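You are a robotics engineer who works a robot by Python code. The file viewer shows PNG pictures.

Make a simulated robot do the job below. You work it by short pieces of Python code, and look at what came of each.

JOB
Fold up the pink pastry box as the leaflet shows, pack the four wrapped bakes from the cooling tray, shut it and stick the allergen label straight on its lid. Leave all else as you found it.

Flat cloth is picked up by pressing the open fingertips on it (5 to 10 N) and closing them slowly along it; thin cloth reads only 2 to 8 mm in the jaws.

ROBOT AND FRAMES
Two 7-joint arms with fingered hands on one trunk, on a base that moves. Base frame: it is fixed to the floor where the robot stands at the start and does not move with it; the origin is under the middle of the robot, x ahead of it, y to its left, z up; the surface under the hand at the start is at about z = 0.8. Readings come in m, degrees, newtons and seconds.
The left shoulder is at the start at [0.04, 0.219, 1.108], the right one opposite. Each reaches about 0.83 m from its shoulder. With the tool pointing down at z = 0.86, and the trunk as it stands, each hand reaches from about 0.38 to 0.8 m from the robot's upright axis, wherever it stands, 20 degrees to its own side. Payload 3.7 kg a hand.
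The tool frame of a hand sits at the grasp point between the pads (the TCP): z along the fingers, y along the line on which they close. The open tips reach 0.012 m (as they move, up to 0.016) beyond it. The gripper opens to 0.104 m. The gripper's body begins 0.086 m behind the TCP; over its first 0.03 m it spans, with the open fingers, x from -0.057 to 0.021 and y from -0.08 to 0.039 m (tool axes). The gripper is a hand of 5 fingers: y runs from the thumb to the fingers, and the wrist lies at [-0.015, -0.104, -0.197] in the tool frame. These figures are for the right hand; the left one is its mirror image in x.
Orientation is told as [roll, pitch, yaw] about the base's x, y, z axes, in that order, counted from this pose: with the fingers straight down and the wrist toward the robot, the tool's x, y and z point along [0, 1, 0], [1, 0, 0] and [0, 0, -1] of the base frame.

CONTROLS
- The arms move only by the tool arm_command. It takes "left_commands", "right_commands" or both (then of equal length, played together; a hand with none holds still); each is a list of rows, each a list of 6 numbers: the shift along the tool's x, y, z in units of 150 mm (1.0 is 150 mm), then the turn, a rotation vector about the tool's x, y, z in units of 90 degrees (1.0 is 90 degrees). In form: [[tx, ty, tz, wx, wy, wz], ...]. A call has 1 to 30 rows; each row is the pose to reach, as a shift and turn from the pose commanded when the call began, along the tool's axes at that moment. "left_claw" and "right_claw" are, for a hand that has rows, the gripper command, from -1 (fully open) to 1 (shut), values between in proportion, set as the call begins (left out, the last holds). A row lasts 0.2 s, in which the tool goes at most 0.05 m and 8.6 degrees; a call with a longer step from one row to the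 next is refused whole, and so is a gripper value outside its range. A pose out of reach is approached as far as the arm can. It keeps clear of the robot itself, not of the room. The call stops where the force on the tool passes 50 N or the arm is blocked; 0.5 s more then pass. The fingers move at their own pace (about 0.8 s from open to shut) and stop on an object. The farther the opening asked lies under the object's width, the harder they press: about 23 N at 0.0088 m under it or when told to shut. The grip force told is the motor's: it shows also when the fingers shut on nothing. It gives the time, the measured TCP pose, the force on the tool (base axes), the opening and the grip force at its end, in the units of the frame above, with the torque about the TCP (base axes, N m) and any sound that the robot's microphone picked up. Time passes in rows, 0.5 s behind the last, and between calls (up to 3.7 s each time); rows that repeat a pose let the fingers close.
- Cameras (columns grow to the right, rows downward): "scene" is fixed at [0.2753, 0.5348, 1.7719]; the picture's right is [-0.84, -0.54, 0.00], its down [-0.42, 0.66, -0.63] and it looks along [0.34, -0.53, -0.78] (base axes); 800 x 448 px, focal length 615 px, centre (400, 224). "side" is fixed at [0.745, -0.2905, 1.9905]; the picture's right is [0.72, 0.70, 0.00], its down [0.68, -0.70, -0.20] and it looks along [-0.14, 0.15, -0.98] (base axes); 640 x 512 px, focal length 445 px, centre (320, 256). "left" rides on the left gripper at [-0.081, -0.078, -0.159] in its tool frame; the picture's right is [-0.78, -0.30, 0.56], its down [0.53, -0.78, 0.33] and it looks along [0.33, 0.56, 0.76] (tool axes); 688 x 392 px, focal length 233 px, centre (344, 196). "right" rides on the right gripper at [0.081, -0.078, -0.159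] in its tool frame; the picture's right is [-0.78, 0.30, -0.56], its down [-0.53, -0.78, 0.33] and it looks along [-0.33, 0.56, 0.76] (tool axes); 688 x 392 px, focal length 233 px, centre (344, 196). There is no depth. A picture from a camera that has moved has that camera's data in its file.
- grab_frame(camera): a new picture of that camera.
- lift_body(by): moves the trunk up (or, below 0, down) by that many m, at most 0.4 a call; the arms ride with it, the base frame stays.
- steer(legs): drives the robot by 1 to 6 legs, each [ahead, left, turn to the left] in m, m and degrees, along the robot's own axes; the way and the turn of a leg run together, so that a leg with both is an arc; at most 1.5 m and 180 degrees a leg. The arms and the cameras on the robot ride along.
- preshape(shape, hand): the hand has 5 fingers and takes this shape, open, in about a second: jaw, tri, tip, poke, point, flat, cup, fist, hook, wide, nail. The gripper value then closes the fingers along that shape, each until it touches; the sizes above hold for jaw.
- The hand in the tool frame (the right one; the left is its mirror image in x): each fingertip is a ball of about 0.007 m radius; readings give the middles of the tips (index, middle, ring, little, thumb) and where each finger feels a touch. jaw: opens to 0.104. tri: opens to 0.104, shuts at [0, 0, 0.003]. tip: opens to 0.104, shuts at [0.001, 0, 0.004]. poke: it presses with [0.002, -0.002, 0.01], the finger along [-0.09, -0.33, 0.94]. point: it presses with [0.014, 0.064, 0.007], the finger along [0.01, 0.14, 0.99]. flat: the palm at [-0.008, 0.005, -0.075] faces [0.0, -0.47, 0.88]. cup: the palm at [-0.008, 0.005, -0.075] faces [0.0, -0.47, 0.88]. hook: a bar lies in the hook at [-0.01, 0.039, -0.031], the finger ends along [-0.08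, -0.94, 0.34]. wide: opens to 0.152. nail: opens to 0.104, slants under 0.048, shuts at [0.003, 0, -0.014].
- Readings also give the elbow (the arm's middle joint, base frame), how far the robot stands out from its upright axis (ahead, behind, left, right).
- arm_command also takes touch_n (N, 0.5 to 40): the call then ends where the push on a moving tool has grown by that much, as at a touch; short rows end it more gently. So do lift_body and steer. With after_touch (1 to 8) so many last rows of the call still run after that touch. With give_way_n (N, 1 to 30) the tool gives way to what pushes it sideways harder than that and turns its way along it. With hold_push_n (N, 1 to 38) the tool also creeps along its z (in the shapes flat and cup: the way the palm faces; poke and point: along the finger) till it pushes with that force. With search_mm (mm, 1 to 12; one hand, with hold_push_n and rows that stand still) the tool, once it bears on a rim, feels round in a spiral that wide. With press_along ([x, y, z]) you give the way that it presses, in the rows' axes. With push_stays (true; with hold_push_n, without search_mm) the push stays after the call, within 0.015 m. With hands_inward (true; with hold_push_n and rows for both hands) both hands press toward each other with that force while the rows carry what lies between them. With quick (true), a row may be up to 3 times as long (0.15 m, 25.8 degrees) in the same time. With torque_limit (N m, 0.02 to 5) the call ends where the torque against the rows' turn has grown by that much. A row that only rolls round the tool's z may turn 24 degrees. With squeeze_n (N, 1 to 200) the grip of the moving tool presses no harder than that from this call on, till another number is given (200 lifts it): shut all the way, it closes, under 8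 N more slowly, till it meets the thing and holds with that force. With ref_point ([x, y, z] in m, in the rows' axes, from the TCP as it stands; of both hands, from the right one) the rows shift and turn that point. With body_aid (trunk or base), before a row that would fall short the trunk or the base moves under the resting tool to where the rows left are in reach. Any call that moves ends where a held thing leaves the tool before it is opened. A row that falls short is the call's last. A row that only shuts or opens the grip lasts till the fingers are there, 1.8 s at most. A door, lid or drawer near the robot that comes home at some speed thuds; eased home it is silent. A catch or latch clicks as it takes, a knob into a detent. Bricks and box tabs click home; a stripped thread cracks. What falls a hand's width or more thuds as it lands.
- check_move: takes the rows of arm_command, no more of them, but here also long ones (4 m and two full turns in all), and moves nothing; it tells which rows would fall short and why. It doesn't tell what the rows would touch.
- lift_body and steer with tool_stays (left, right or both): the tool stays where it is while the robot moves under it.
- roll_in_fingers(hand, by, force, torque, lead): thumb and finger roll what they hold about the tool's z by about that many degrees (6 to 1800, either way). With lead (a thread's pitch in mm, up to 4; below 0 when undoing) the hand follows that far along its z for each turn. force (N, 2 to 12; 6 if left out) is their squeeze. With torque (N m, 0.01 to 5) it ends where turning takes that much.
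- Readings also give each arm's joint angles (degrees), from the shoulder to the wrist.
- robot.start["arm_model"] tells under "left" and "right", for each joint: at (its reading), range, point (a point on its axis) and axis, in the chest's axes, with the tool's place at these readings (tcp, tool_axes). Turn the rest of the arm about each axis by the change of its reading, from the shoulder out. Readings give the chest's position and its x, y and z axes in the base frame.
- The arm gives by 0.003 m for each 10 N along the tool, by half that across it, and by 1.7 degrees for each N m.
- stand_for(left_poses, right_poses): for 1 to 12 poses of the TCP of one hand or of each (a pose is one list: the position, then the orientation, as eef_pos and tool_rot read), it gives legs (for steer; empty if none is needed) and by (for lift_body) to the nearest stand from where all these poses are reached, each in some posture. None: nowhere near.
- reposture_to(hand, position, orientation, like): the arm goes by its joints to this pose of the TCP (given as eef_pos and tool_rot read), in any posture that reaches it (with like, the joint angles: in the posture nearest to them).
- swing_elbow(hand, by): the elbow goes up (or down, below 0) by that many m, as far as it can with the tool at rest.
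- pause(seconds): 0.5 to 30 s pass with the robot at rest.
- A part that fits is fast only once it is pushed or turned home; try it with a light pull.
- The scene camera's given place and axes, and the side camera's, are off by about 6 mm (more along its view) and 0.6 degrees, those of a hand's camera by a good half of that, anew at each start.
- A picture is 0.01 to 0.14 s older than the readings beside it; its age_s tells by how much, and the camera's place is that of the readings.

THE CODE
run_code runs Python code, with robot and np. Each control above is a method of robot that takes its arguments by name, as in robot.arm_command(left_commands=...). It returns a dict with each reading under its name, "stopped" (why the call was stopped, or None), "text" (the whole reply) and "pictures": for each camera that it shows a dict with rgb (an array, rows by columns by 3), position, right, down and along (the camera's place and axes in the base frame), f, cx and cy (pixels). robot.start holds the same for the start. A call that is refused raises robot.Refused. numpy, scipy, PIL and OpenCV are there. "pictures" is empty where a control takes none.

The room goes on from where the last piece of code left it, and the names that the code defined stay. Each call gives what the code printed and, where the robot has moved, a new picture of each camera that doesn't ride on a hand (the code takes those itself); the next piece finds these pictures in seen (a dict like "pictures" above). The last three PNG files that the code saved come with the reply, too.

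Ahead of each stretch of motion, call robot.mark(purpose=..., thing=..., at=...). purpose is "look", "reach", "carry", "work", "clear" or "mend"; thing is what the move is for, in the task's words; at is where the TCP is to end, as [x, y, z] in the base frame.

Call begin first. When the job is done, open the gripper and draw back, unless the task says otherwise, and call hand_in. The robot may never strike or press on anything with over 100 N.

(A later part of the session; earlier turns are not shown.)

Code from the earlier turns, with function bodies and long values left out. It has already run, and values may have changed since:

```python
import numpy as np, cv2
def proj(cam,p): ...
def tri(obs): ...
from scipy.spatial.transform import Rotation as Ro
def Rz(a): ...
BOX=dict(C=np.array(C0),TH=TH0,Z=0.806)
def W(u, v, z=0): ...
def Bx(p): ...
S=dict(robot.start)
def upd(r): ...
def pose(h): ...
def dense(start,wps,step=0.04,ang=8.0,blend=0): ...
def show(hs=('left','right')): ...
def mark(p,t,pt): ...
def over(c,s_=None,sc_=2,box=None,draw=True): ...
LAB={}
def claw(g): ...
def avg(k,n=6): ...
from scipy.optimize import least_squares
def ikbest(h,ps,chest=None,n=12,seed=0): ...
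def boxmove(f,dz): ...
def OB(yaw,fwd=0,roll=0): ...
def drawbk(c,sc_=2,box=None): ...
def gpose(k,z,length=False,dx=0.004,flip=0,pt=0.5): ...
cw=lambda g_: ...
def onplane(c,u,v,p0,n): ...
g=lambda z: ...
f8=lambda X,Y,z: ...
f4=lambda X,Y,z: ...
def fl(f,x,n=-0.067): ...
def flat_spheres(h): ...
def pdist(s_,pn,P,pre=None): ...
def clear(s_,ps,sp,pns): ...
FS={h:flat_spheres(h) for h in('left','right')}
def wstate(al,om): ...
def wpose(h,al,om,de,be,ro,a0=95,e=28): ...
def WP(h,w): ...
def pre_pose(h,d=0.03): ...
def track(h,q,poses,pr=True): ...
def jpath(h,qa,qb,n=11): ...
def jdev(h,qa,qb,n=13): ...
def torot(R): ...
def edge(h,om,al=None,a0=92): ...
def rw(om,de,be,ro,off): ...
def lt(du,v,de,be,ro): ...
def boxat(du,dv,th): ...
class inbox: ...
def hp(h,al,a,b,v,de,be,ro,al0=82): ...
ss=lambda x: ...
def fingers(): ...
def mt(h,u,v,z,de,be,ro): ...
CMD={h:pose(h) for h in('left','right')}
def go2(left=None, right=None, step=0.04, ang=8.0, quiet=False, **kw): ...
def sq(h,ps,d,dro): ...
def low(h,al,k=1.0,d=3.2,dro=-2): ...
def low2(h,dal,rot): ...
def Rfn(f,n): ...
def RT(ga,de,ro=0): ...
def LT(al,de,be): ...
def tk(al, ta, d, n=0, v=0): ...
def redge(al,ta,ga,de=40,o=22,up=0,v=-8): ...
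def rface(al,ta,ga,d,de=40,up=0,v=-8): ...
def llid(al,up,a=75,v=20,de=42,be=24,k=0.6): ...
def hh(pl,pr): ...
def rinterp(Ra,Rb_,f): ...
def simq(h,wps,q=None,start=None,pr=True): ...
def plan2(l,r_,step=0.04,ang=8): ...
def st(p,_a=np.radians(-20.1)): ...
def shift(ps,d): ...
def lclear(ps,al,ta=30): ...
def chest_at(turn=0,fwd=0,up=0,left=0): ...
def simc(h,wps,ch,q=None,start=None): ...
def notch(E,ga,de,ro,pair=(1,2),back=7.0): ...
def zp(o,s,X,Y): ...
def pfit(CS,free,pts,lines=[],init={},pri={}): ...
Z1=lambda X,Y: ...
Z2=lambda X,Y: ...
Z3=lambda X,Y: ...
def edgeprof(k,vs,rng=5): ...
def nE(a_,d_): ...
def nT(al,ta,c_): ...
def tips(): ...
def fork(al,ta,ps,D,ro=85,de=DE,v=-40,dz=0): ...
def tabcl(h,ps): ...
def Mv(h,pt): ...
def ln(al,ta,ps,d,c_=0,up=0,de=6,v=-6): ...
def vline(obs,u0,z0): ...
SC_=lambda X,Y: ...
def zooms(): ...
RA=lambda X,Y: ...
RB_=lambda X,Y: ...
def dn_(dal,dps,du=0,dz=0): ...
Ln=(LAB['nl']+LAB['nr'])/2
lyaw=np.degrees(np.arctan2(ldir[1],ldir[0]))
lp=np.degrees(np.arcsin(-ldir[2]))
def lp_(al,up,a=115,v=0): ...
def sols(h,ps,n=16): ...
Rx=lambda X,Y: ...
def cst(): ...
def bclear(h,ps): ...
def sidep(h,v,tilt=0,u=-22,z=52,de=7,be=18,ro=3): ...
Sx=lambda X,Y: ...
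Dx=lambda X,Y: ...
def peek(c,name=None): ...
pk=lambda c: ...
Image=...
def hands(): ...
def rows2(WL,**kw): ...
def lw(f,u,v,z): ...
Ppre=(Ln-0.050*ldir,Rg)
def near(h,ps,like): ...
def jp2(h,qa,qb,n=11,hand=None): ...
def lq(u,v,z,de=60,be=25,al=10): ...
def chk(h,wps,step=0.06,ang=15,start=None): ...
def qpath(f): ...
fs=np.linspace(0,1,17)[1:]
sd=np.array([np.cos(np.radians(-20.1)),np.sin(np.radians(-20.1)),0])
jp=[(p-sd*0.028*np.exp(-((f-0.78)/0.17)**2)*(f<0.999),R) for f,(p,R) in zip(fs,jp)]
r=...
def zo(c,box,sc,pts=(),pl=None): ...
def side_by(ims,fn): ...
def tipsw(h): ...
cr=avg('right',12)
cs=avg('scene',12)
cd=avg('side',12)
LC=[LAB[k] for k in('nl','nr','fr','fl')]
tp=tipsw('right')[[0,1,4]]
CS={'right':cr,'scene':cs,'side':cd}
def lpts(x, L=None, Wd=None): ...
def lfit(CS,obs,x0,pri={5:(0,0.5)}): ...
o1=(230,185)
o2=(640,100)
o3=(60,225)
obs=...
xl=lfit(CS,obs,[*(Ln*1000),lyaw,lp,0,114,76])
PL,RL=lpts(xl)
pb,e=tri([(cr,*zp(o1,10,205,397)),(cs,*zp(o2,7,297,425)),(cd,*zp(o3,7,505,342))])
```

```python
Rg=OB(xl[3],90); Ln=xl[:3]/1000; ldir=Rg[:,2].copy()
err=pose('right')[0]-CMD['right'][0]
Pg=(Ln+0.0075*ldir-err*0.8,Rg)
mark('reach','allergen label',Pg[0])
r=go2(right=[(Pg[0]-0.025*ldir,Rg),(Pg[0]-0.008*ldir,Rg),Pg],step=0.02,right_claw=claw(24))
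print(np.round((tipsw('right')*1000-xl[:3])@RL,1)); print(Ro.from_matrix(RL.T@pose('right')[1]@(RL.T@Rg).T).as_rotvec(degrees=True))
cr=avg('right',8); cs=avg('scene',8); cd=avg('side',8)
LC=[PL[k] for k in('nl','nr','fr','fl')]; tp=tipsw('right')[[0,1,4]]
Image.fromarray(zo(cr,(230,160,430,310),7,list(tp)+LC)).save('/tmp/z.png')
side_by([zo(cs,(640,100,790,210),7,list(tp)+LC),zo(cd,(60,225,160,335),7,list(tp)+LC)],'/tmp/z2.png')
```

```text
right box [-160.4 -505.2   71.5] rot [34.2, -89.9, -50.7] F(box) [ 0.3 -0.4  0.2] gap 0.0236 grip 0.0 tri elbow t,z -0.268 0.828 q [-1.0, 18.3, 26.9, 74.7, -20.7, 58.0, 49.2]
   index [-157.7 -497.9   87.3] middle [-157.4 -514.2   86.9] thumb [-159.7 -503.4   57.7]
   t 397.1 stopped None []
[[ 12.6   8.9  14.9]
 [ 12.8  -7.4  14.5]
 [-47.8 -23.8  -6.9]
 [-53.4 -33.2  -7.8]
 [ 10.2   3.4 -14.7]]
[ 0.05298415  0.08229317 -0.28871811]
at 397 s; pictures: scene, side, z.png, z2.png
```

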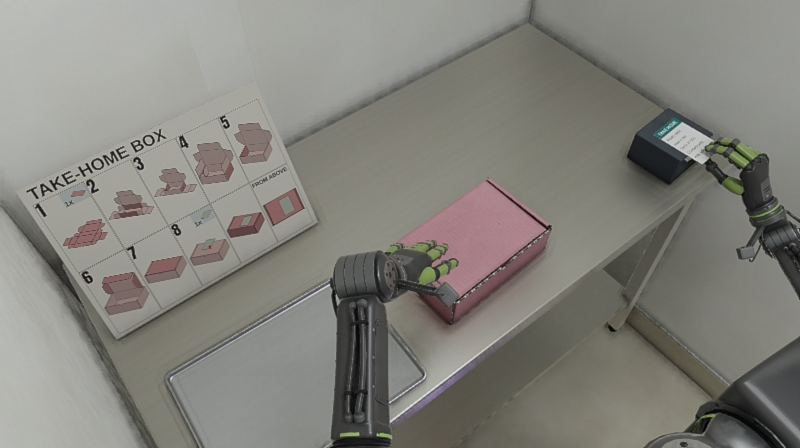

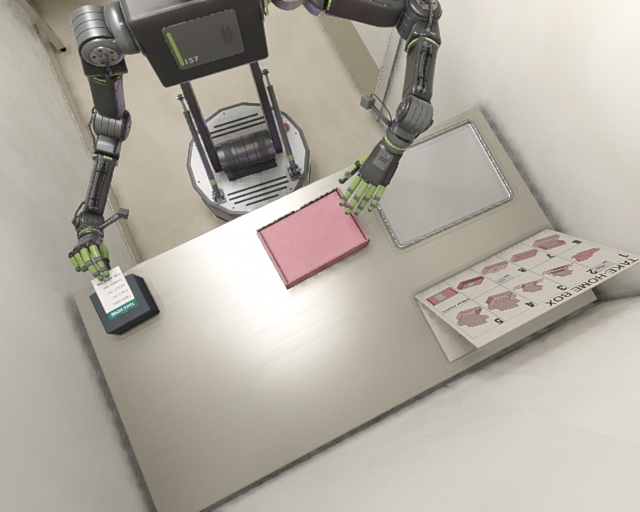

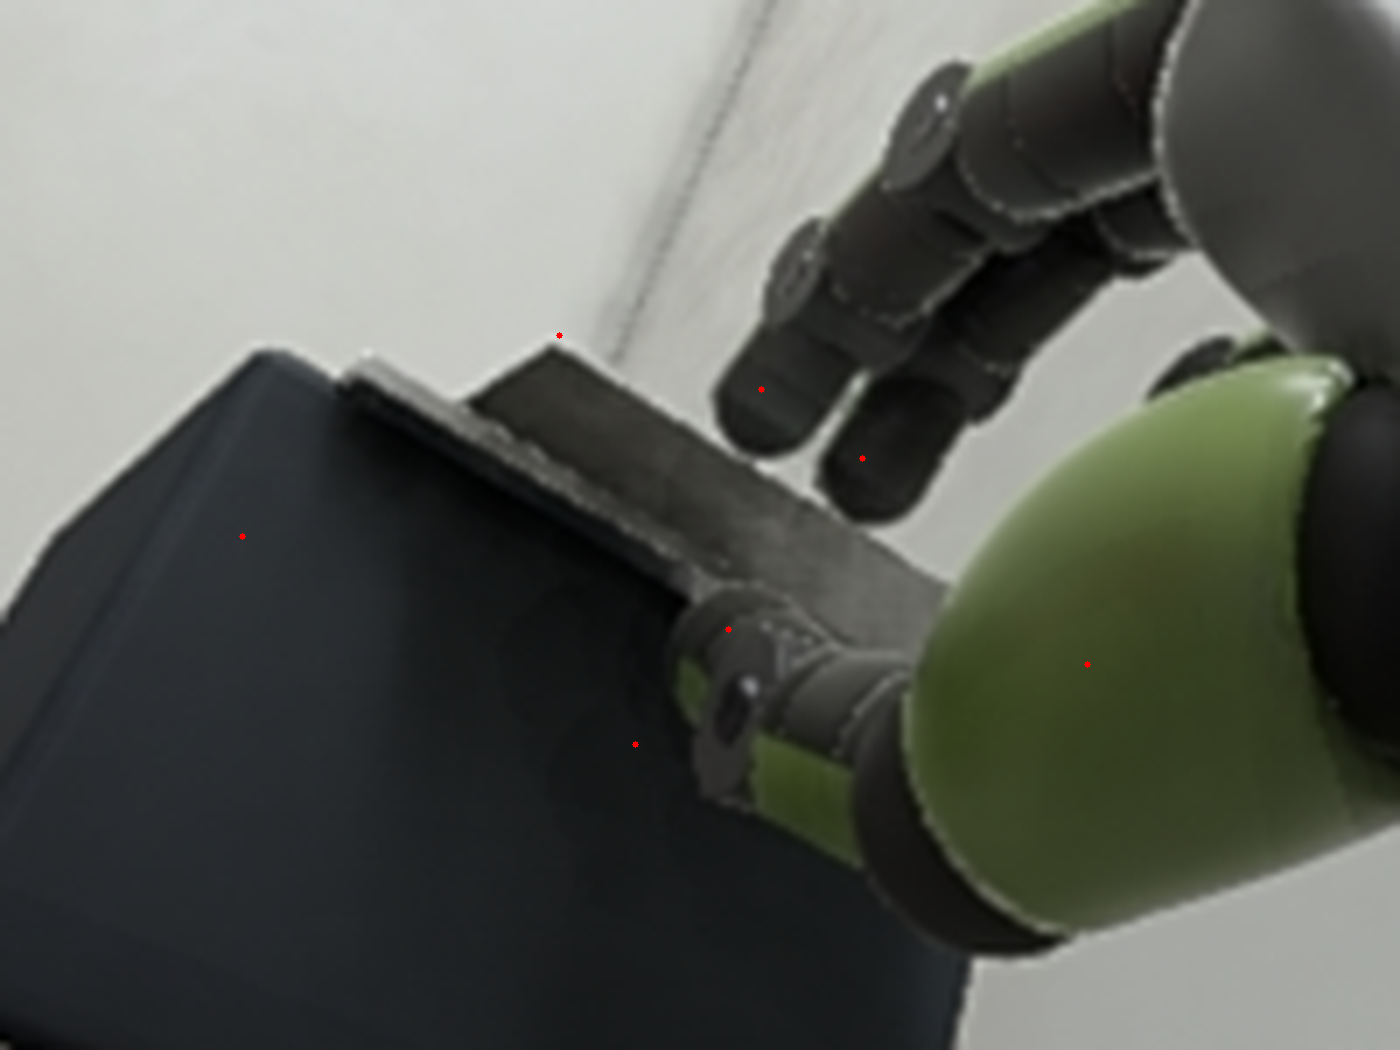

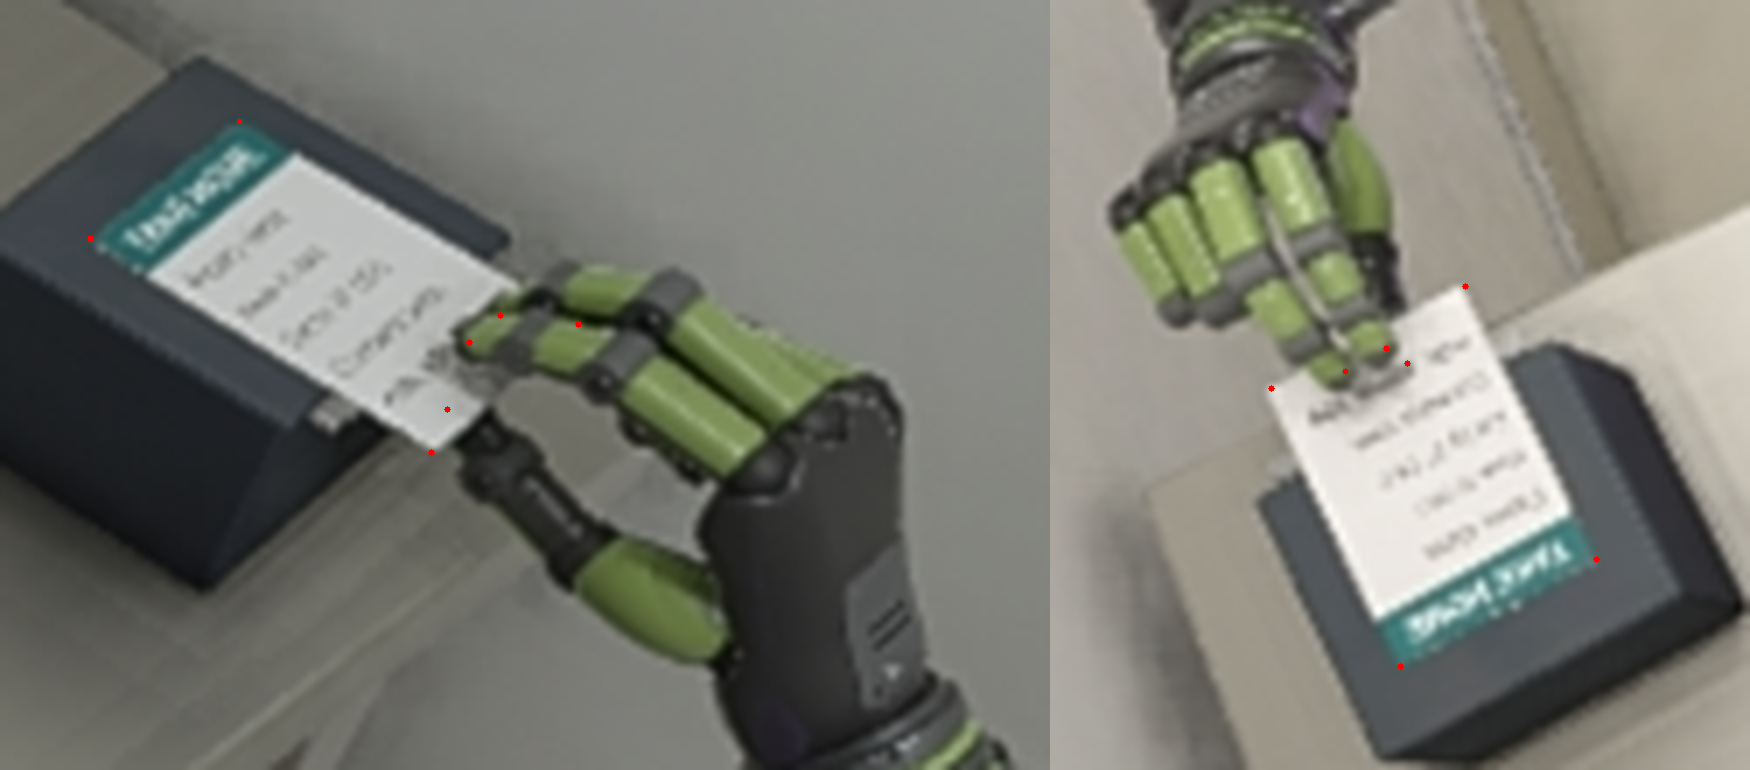

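```python
mark('work','allergen label',Pg[0])
r=rows2({'right':[Pg,Pg]},right_claw=1,squeeze_n=15); show(['right']); print(np.round((tipsw('right')*1000-xl[:3])@RL,1))
d=-ldir*np.cos(np.radians(25))+np.array([0,0,1])*np.sin(np.radians(25))
ws=[(Pg[0]+d*s,Rg) for s in (0.003,0.007,0.012,0.017)]
mark('work','allergen label',ws[-1][0])
r=rows2({'right':ws},touch_n=6); show(['right']); print(np.round((tipsw('right')*1000-xl[:3])@RL,1))
cr=avg('right',8); cs=avg('scene',8); cd=avg('side',8)
tp=tipsw('right')[[0,1,4]]
Image.fromarray(zo(cr,(200,160,430,310),7,list(tp)+LC)).save('/tmp/z.png')
side_by([zo(cs,(620,90,790,210),6,list(tp)+LC),zo(cd,(60,225,170,345),6,list(tp)+LC)],'/tmp/z2.png')
```

```text
right box [-160.1 -506.9   73.6] rot [61.6, -89.9, -78.1] F(box) [ 0.3 -0.5  3.8] gap 0.0 grip 15.1 tri elbow t,z -0.268 0.828 q [-0.9, 18.4, 27.0, 74.8, -20.6, 58.0, 49.3]
   index [-155.4 -497.9   78.3] middle [-156.2 -516.1   78.4] thumb [-158.1 -506.8   68.1]
   t 398.8 stopped None ['right_touch: [[0.0097, 0.0002, 0.0046], [-0.0093, -0.0002, 0.0043], -, -, [0.0004, -0.0001, 0.0024]]']
[[ 14.7   8.9   5.9]
 [ 13.9  -9.3   6. ]
 [-48.1 -24.5  -5.2]
 [-54.1 -36.3  -6.1]
 [ 11.9   0.   -4.3]]
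right box [-163.2 -507.1   74.5] rot [41.5, -89.8, -58.0] F(box) [-1.2 -0.1  0. ] gap 0.0 grip 14.7 tri elbow t,z -0.268 0.8271 q [-1.4, 18.4, 27.0, 75.5, -20.5, 57.7, 49.4]
   index [-159.2 -497.8   78.3] middle [-160.8 -516.4   78.5] thumb [-161.2 -507.    69. ]
   t 399.9 stopped stopped in row 3 (right hand): the force on the tool changed by as much as was asked; the commanded pose now lies on the row's line, as far along as the tool got ['right_touch: [[0.0091, -0.0004, 0.0042], [-0.01, 0.0003, 0.0033], -, -, [-0.0003, -0.0012, 0.0026]]']
[[ 10.9   9.    5.9]
 [  9.3  -9.6   6.1]
 [-58.6 -24.5  -3. ]
 [-63.2 -35.9  -3.2]
 [  8.8  -0.2  -3.4]]
at 400 s; pictures: scene, side, z.png, z2.png
```

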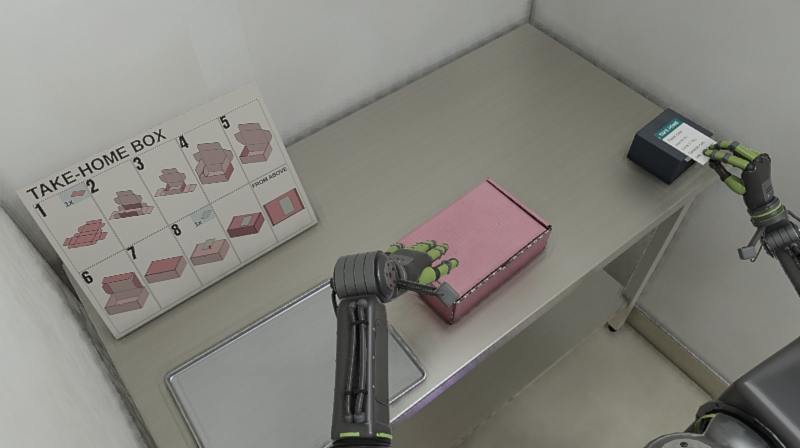

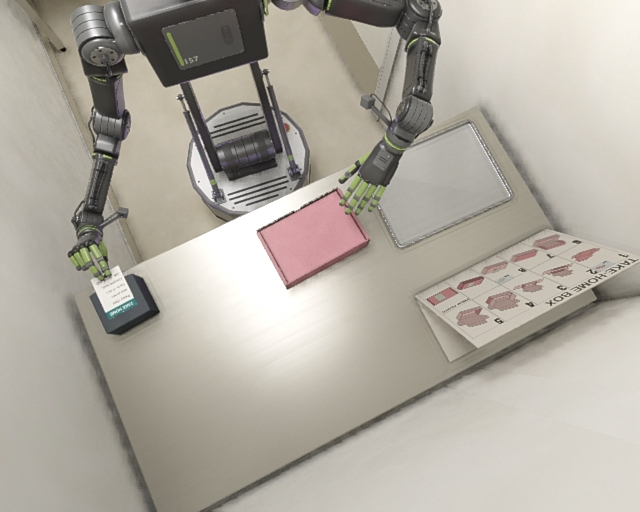

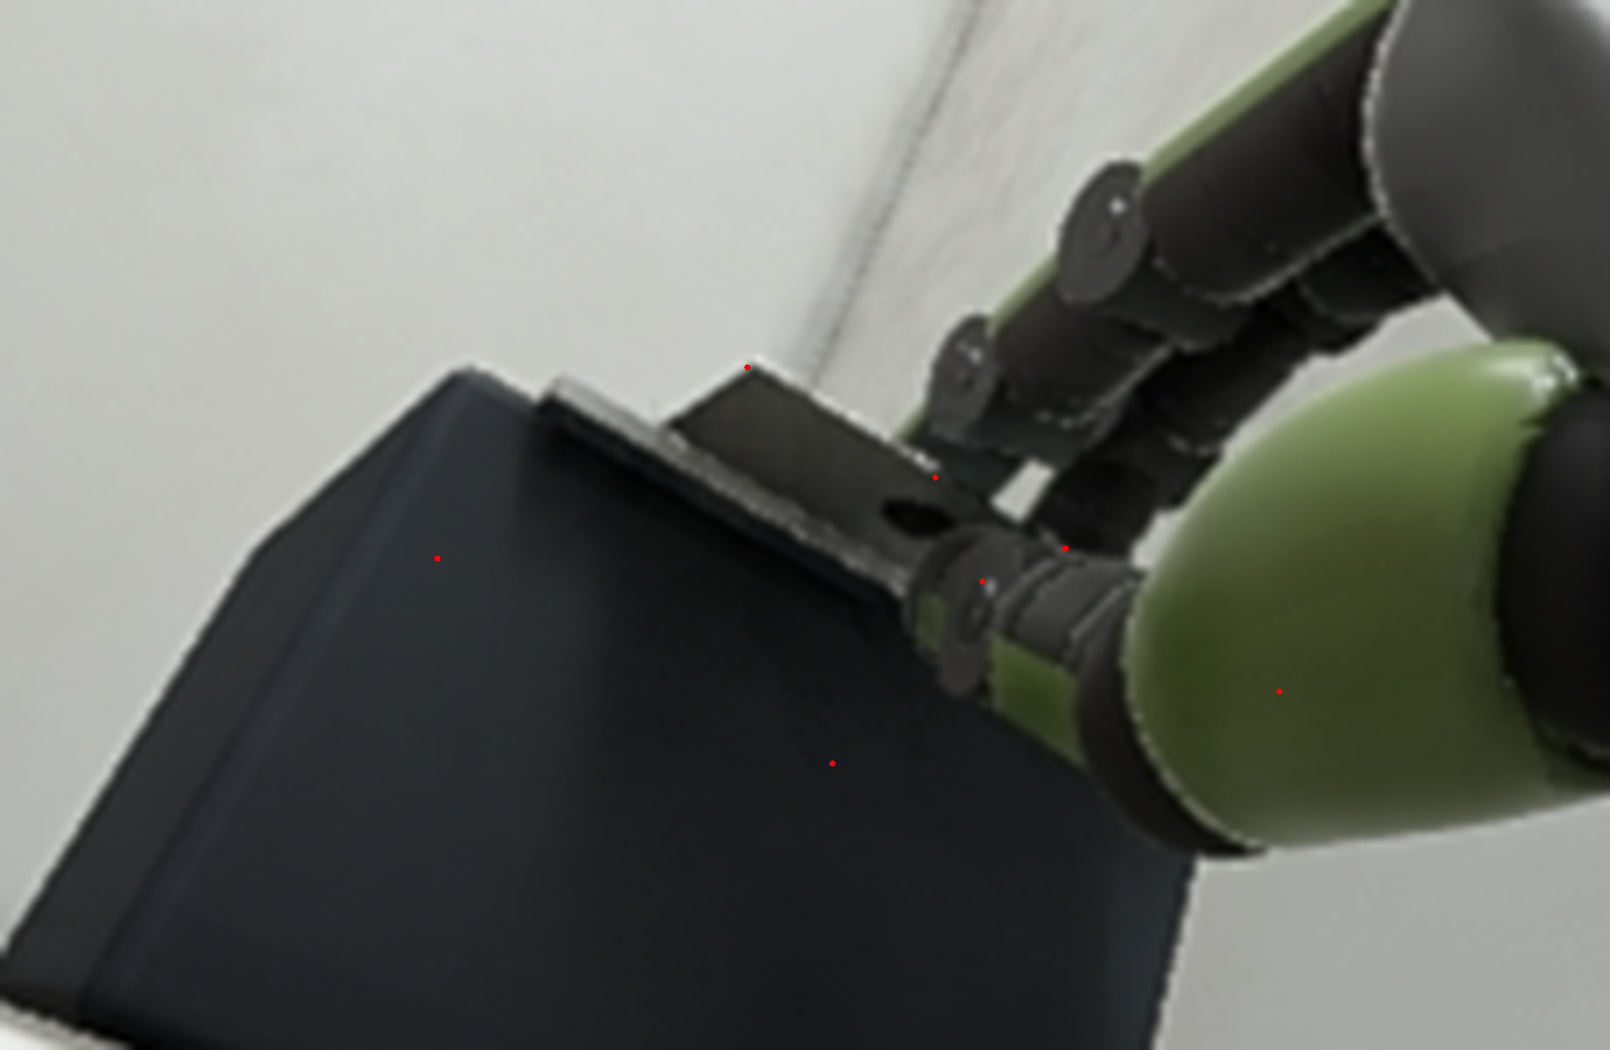

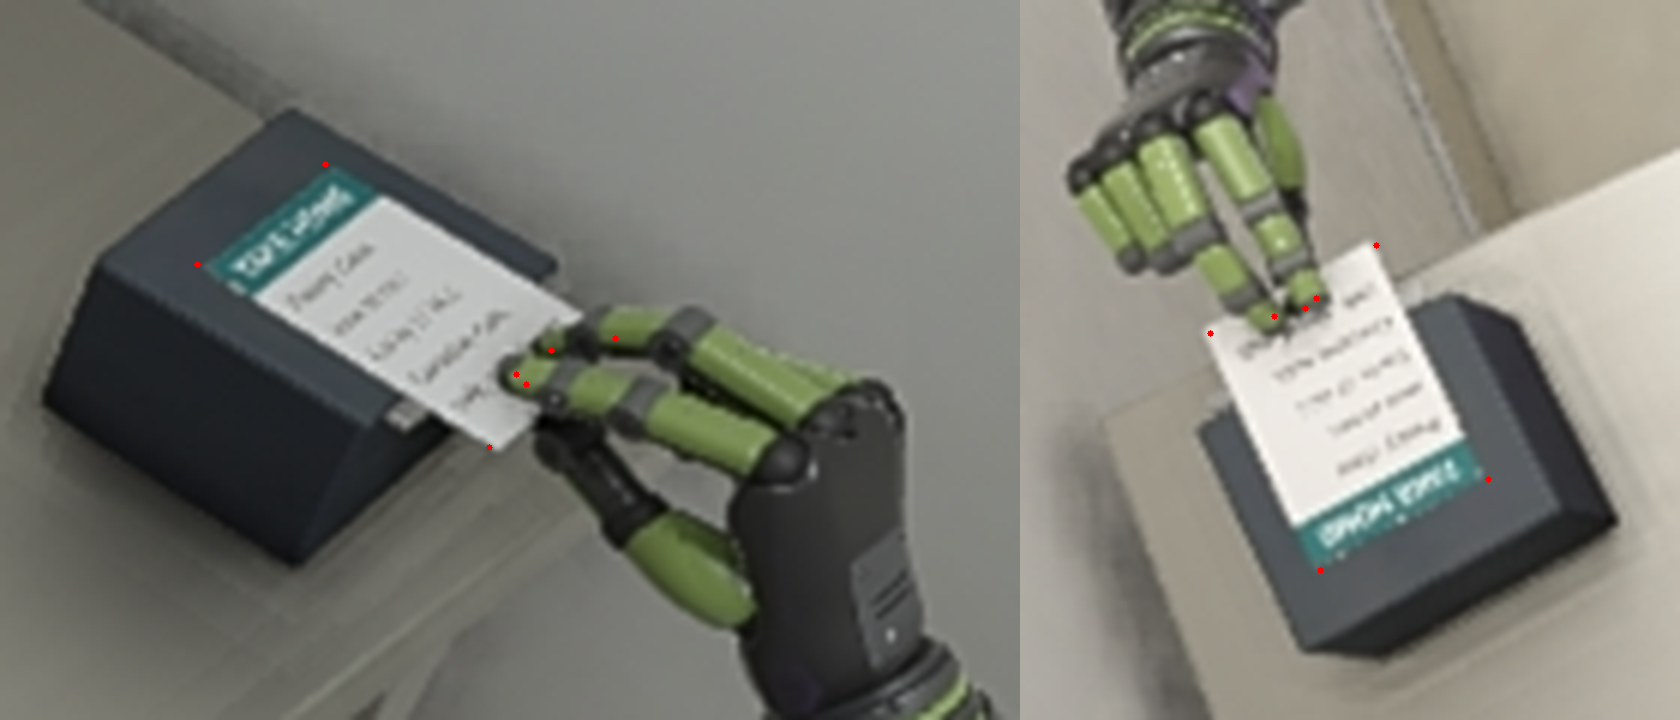

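```python
p0=CMD['right'][0]
ws=[(p0-ldir*a+np.array([0,0,b]),Rg) for a,b in [(0.003,0.003),(0.007,0.008),(0.011,0.014),(0.015,0.022),(0.018,0.032)]]
mark('carry','allergen label',ws[-1][0])
r=rows2({'right':ws},touch_n=8); show(['right']); print(np.round((tipsw('right')*1000-xl[:3])@RL,1))
cr=avg('right',8); cs=avg('scene',8); cd=avg('side',8)
tp=tipsw('right')[[0,1,4]]
Image.fromarray(zo(cr,(200,160,430,310),7,list(tp))).save('/tmp/z.png')
side_by([zo(cs,(620,90,790,210),6,list(tp)),zo(cd,(60,225,170,345),6,list(tp))],'/tmp/z2.png')
```

```text
right box [-179.6 -506.5  106.7] rot [32.4, -89.6, -48.6] F(box) [ 0.6  0.5 -0.1] gap 0.0 grip 15.1 tri elbow t,z -0.275 0.8307 q [-5.8, 20.0, 28.6, 84.1, -19.4, 52.8, 53.0]
   index [-175.9 -496.6  108.4] middle [-175.1 -516.5  112.3] thumb [-177.7 -506.3  101.2]
   t 401.9 stopped None ['right_touch: [[0.0092, -0.0017, 0.0023], [-0.01, -0.0003, 0.0034], -, -, [-0.0001, -0.0006, 0.0028]]']
[[ -5.4  10.2  36.2]
 [ -4.7  -9.6  40.2]
 [-75.  -24.4  31.8]
 [-79.3 -36.2  30.1]
 [ -7.3   0.6  29. ]]
at 402 s; pictures: scene, side, z.png, z2.png
```

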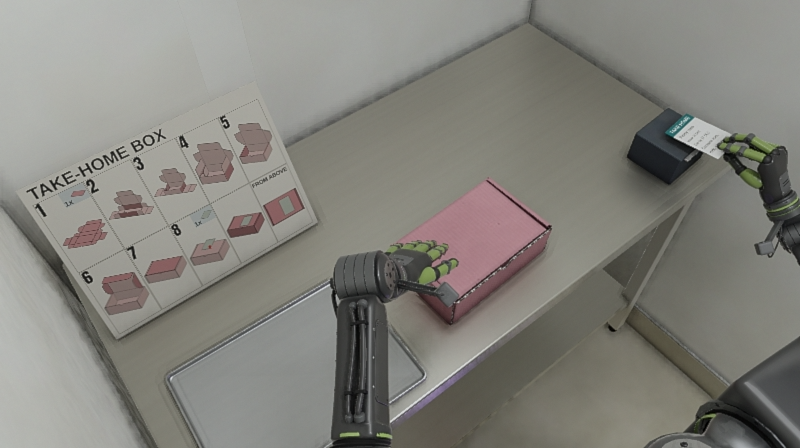

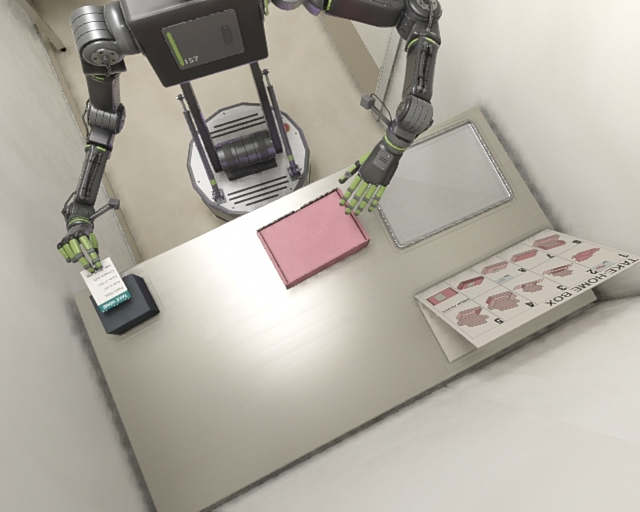

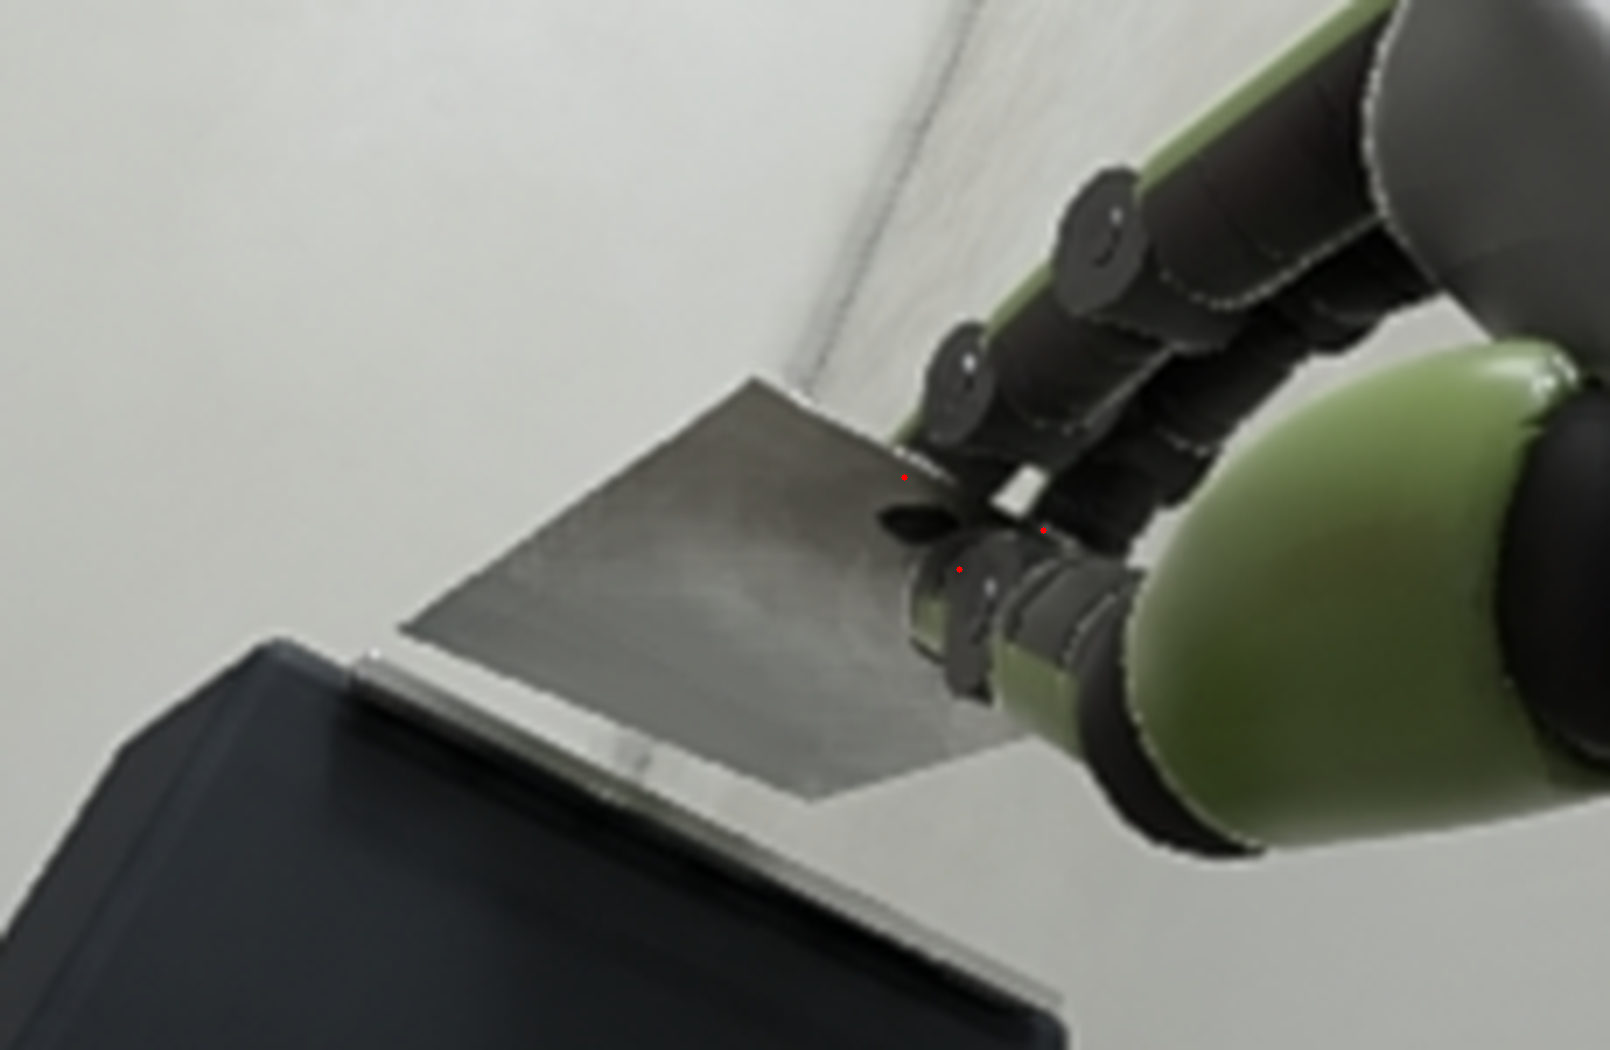

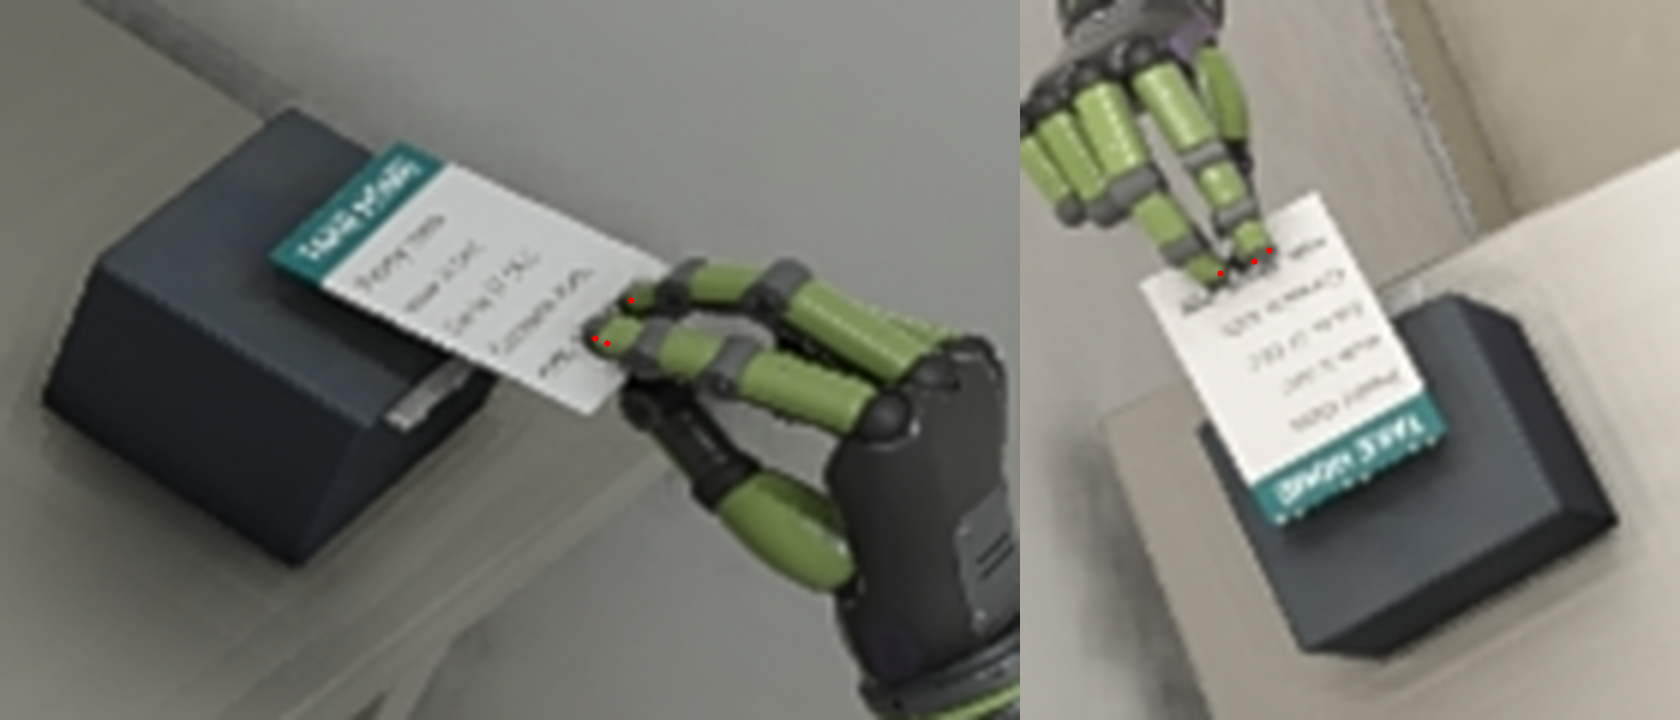

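```python
CS={'right':cr,'scene':cs,'side':cd}
o1=(200,160);o2=(620,90);o3=(60,225)
obs=[('right','nl',zp(o1,7,754,375)),('right','fl',zp(o1,7,394,629)),('right','fr',zp(o1,7,815,802)),
('scene','nl',zp(o2,6,589,416)),('scene','fr',zp(o2,6,401,139)),('scene','fl',zp(o2,6,268,258)),
('side','nl',zp(o3,6,295,192)),('side','nr',zp(o3,6,118,282)),('side','fr',zp(o3,6,256,527)),('side','fl',zp(o3,6,430,437))]
x2=lfit(CS,obs,xl+[-18,5,32,0,0,0,0,0],pri={6:(114.3,0.5),7:(76.2,0.5)})
P2,R2=lpts(x2); p,R=pose('right')
LH=(R.T@(x2[:3]/1000-p),R.T@R2); print('label in tool',np.round(LH[0]*1000,1),np.round(LH[1],3)); print({k:np.round(R.T@(v-p)*1000,1) for k,v in P2.items()})
for nm,a,b in [('IP',(975,605),(640,412)),('MCP',(1150,700),(722,490)),('base',(1350,600),(790,540))]:
    q,e=tri([(cr,*zp(o1,7,*a)),(cs,*zp(o2,6,*b))]); print(nm,np.round(R.T@(q-p)*1000,1),np.round(e,4))
print(FS['right'][0][-6:],FS['right'][1][-6:],FS['right'][2][-6:])
```

```text
[ 210.5 -528.1  907.4  -15.1    5.4   -4.7  114.6   76.4] 
 [ 0.3 -0.   0.2  0.3  0.3 -0.1 -0.5 -0.3 -0.8  0.1 -0.2 -0.   0.5 -0.1  0.7  0.1 -0.5 -0.3 -0.2 -1.1  0.3  0.2]
label in tool [ -2.7  -1.4 -10.4] [[ 0.019  0.996  0.087]
 [-0.088 -0.085  0.993]
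 [ 0.996 -0.026  0.086]]
{'nl': array([ 35.3,  -4.6, -11.4]), 'nr': array([-40.8,   1.9,  -9.4]), 'fr': array([-38.6,  -8.2, 104.8]), 'fl': array([ 37.5, -14.7, 102.8])}
IP [  6.8 -17.4 -18.9] [0.0003 0.0003]
MCP [  4.7 -30.5 -51.5] [0.0014 0.0014]
base [  9.4 -29.2 -77.9] [0.0009 0.0009]
['palm', 'palm', 'palm', 'cuff', 'wrist', 'cam'] [[-0.02     -0.040287 -0.115596]
 [ 0.       -0.040287 -0.115596]
 [ 0.008    -0.040287 -0.115596]
 [-0.015    -0.065    -0.145   ]
 [-0.015    -0.104    -0.197   ]
 [ 0.081    -0.078    -0.159   ]] [0.016 0.016 0.016 0.036 0.052 0.024]
at 402 s; pictures: none, as the robot has not moved
```

```python
LL=114.3
def lidz(u): return 78.4-(77.6-u)*np.tan(np.radians(2.0))
def labpose(u,v,z,th,yaw=0,roll=0):
    # far-edge middle at box (u,v,z); th nose-down
    Rl=Rz(BOX['TH']+np.radians(yaw))@Ro.from_euler('YX',[th,roll],degrees=True).as_matrix()
    n=W(u,v,z)-Rl[:,0]*LL/1000; R=Rl@LH[1].T
    return (n-R@LH[0],R)
TH_=np.array([[0,-5,3,8],[1,-11,-8,8],[2,-17.4,-18.9,10],[2,-24,-35,9],[3,-30.5,-51.5,12],[8,-29,-78,20],[-25,-7,-56,8],[-37,-8,-62,8],[-15,-65,-145,36],[81,-78,-159,24],[-15,-104,-197,52]],float)
def thc(ps,dy=0):
    out=[]
    for i,(x,y,z,r_) in enumerate(TH_):
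        b=Bx(ps[0]+ps[1]@np.array([x,y-(dy*max(0,1+z/80) if i<6 else 0),z])/1000)
        dd=np.maximum([abs(b[0])-80.5,abs(b[1])-125,b[2]-(78.5 if abs(b[0])>72 else lidz(b[0]))],0); out.append(round(float(np.linalg.norm(dd)-r_)))
    return out
for th in (16,18,20): P=labpose(57.2,-18,lidz(57),th); print(th,np.round(Bx(P[0]),1),thc(P),thc(P,6))
Ph=labpose(57.2,-18,lidz(57)+12,17)
cur=CMD['right']
wr=[(cur[0]+W(-5,40,28)-W(0,0,0),cur[1]),labpose(10,-300,135,9),labpose(45,-130,122,13),labpose(56,-40,104,16),Ph]
print([np.round(Bx(p[0])) for p in wr]); print([min(thc(p)) for p in dense(cur,wr,0.03,8)])
print(chk('right',wr+[labpose(57.2,-18,lidz(57),18),shift(labpose(57.2,-18,lidz(57),18),[-50,0,10])],0.04,8))
print(simq('right',wr)[:2])
```

```text
16 [-42.1 -15.7 108.8] [21, 18, 12, 5, 9, 27, 29, 32, 81, 105, 123] [15, 12, 8, 1, 8, 27, 29, 32, 81, 105, 123]
18 [-41.  -15.7 112.2] [24, 22, 16, 9, 12, 29, 34, 36, 81, 105, 124] [18, 16, 12, 6, 11, 29, 34, 36, 81, 105, 124]
20 [-39.7 -15.7 115.6] [28, 25, 20, 14, 15, 31, 38, 40, 81, 105, 125] [22, 20, 16, 11, 14, 31, 38, 40, 81, 105, 125]
[array([-186., -467.,  135.]), array([ -92., -298.,  154.]), array([ -56., -128.,  148.]), array([-43., -38., 135.]), array([-42., -16., 122.])]
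[361, 348, 321, 294, 267, 241, 216, 191, 168, 144, 118, 92, 69, 52, 43, 40, 37, 33, 29, 19]
every row is in reach
   right [-10.  17.  28.  97. -20.  45.  53.] elbow [-0.15 -0.22  0.83] t -0.25
   right [ -5.  -2.   7. 110. -33.  21.  43.] elbow [-0.07 -0.13  0.81] t -0.15
   right [ -5. -20. -11. 105. -24.  16.   9.] elbow [-0.03 -0.04  0.83] t -0.05
   right [ -2. -20. -26.  96.  27.  21. -46.] elbow [-0.01 -0.04  0.83] t -0.04
   right [ -1. -20. -29.  92.  33.  25. -52.] elbow [-0.01 -0.04  0.83] t -0.04
(3, np.float64(0.0))
at 402 s; pictures: scene, side
```

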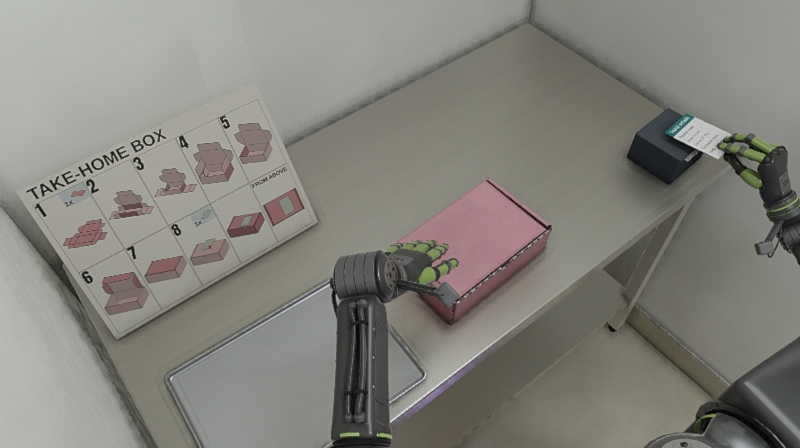

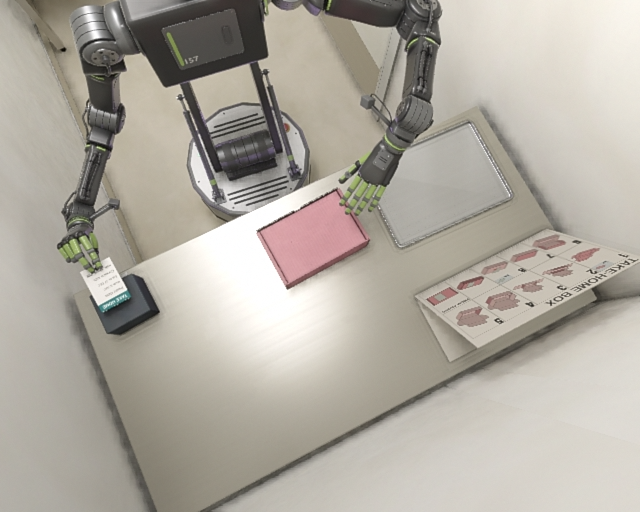

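```python
mark('carry','allergen label',Ph[0])
r=go2(right=wr,step=0.03,ang=6)
print(pose('right')[0]-Ph[0], Ro.from_matrix(pose('right')[1]@Ph[1].T).as_rotvec(degrees=True))
def labnow():
    p,R=pose('right'); Rl=R@LH[1]; n=p+R@LH[0]
    return [n+Rl@np.array([a*LL,b*38.1,0])/1000 for a,b in[(0,1),(0,-1),(1,-1),(1,1)]]
cl=avg('left',10); cr=avg('right',10); cs=avg('scene',12); cd=avg('side',12)
print([np.round(Bx(x),1) for x in labnow()])
Image.fromarray(zo(cs,(385,170,565,330),9,labnow())).save('/tmp/z.png')
Image.fromarray(zo(cd,(250,180,380,295),11,labnow())).save('/tmp/z2.png')
side_by([zo(cl,(260,15,440,225),5,labnow()),zo(cr,(130,100,420,340),4,labnow())],'/tmp/z3.png')
```

```text
right box [-42.5 -15.2 124.2] rot [21.4, -77.0, -39.7] F(box) [ 0.4  0.4 -0.8] gap 0.0 grip 15.0 tri elbow t,z -0.18 0.8376 q [23.5, 4.1, -63.4, 91.9, 89.0, 58.3, -79.5]
   index [-37.4  -6.5 126.5] middle [-38.1 -25.  127.3] thumb [-41.7 -14.7 118.4]
   t 409.4 stopped None ['right_touch: [[0.0091, -0.0017, 0.0032], [-0.0101, 0.0001, 0.0028], -, -, [-0.0002, -0.0006, 0.0023]]']
[-0.00079929  0.00070752  0.00172055] [ 0.2380849  -0.07143125  0.10705835]
[array([-53.1,  20.5, 125. ]), array([-53. , -55.7, 124.6]), array([ 56.3, -55.3,  91.2]), array([56.2, 20.9, 91.6])]
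at 409 s; pictures: scene, side, z.png, z2.png
```

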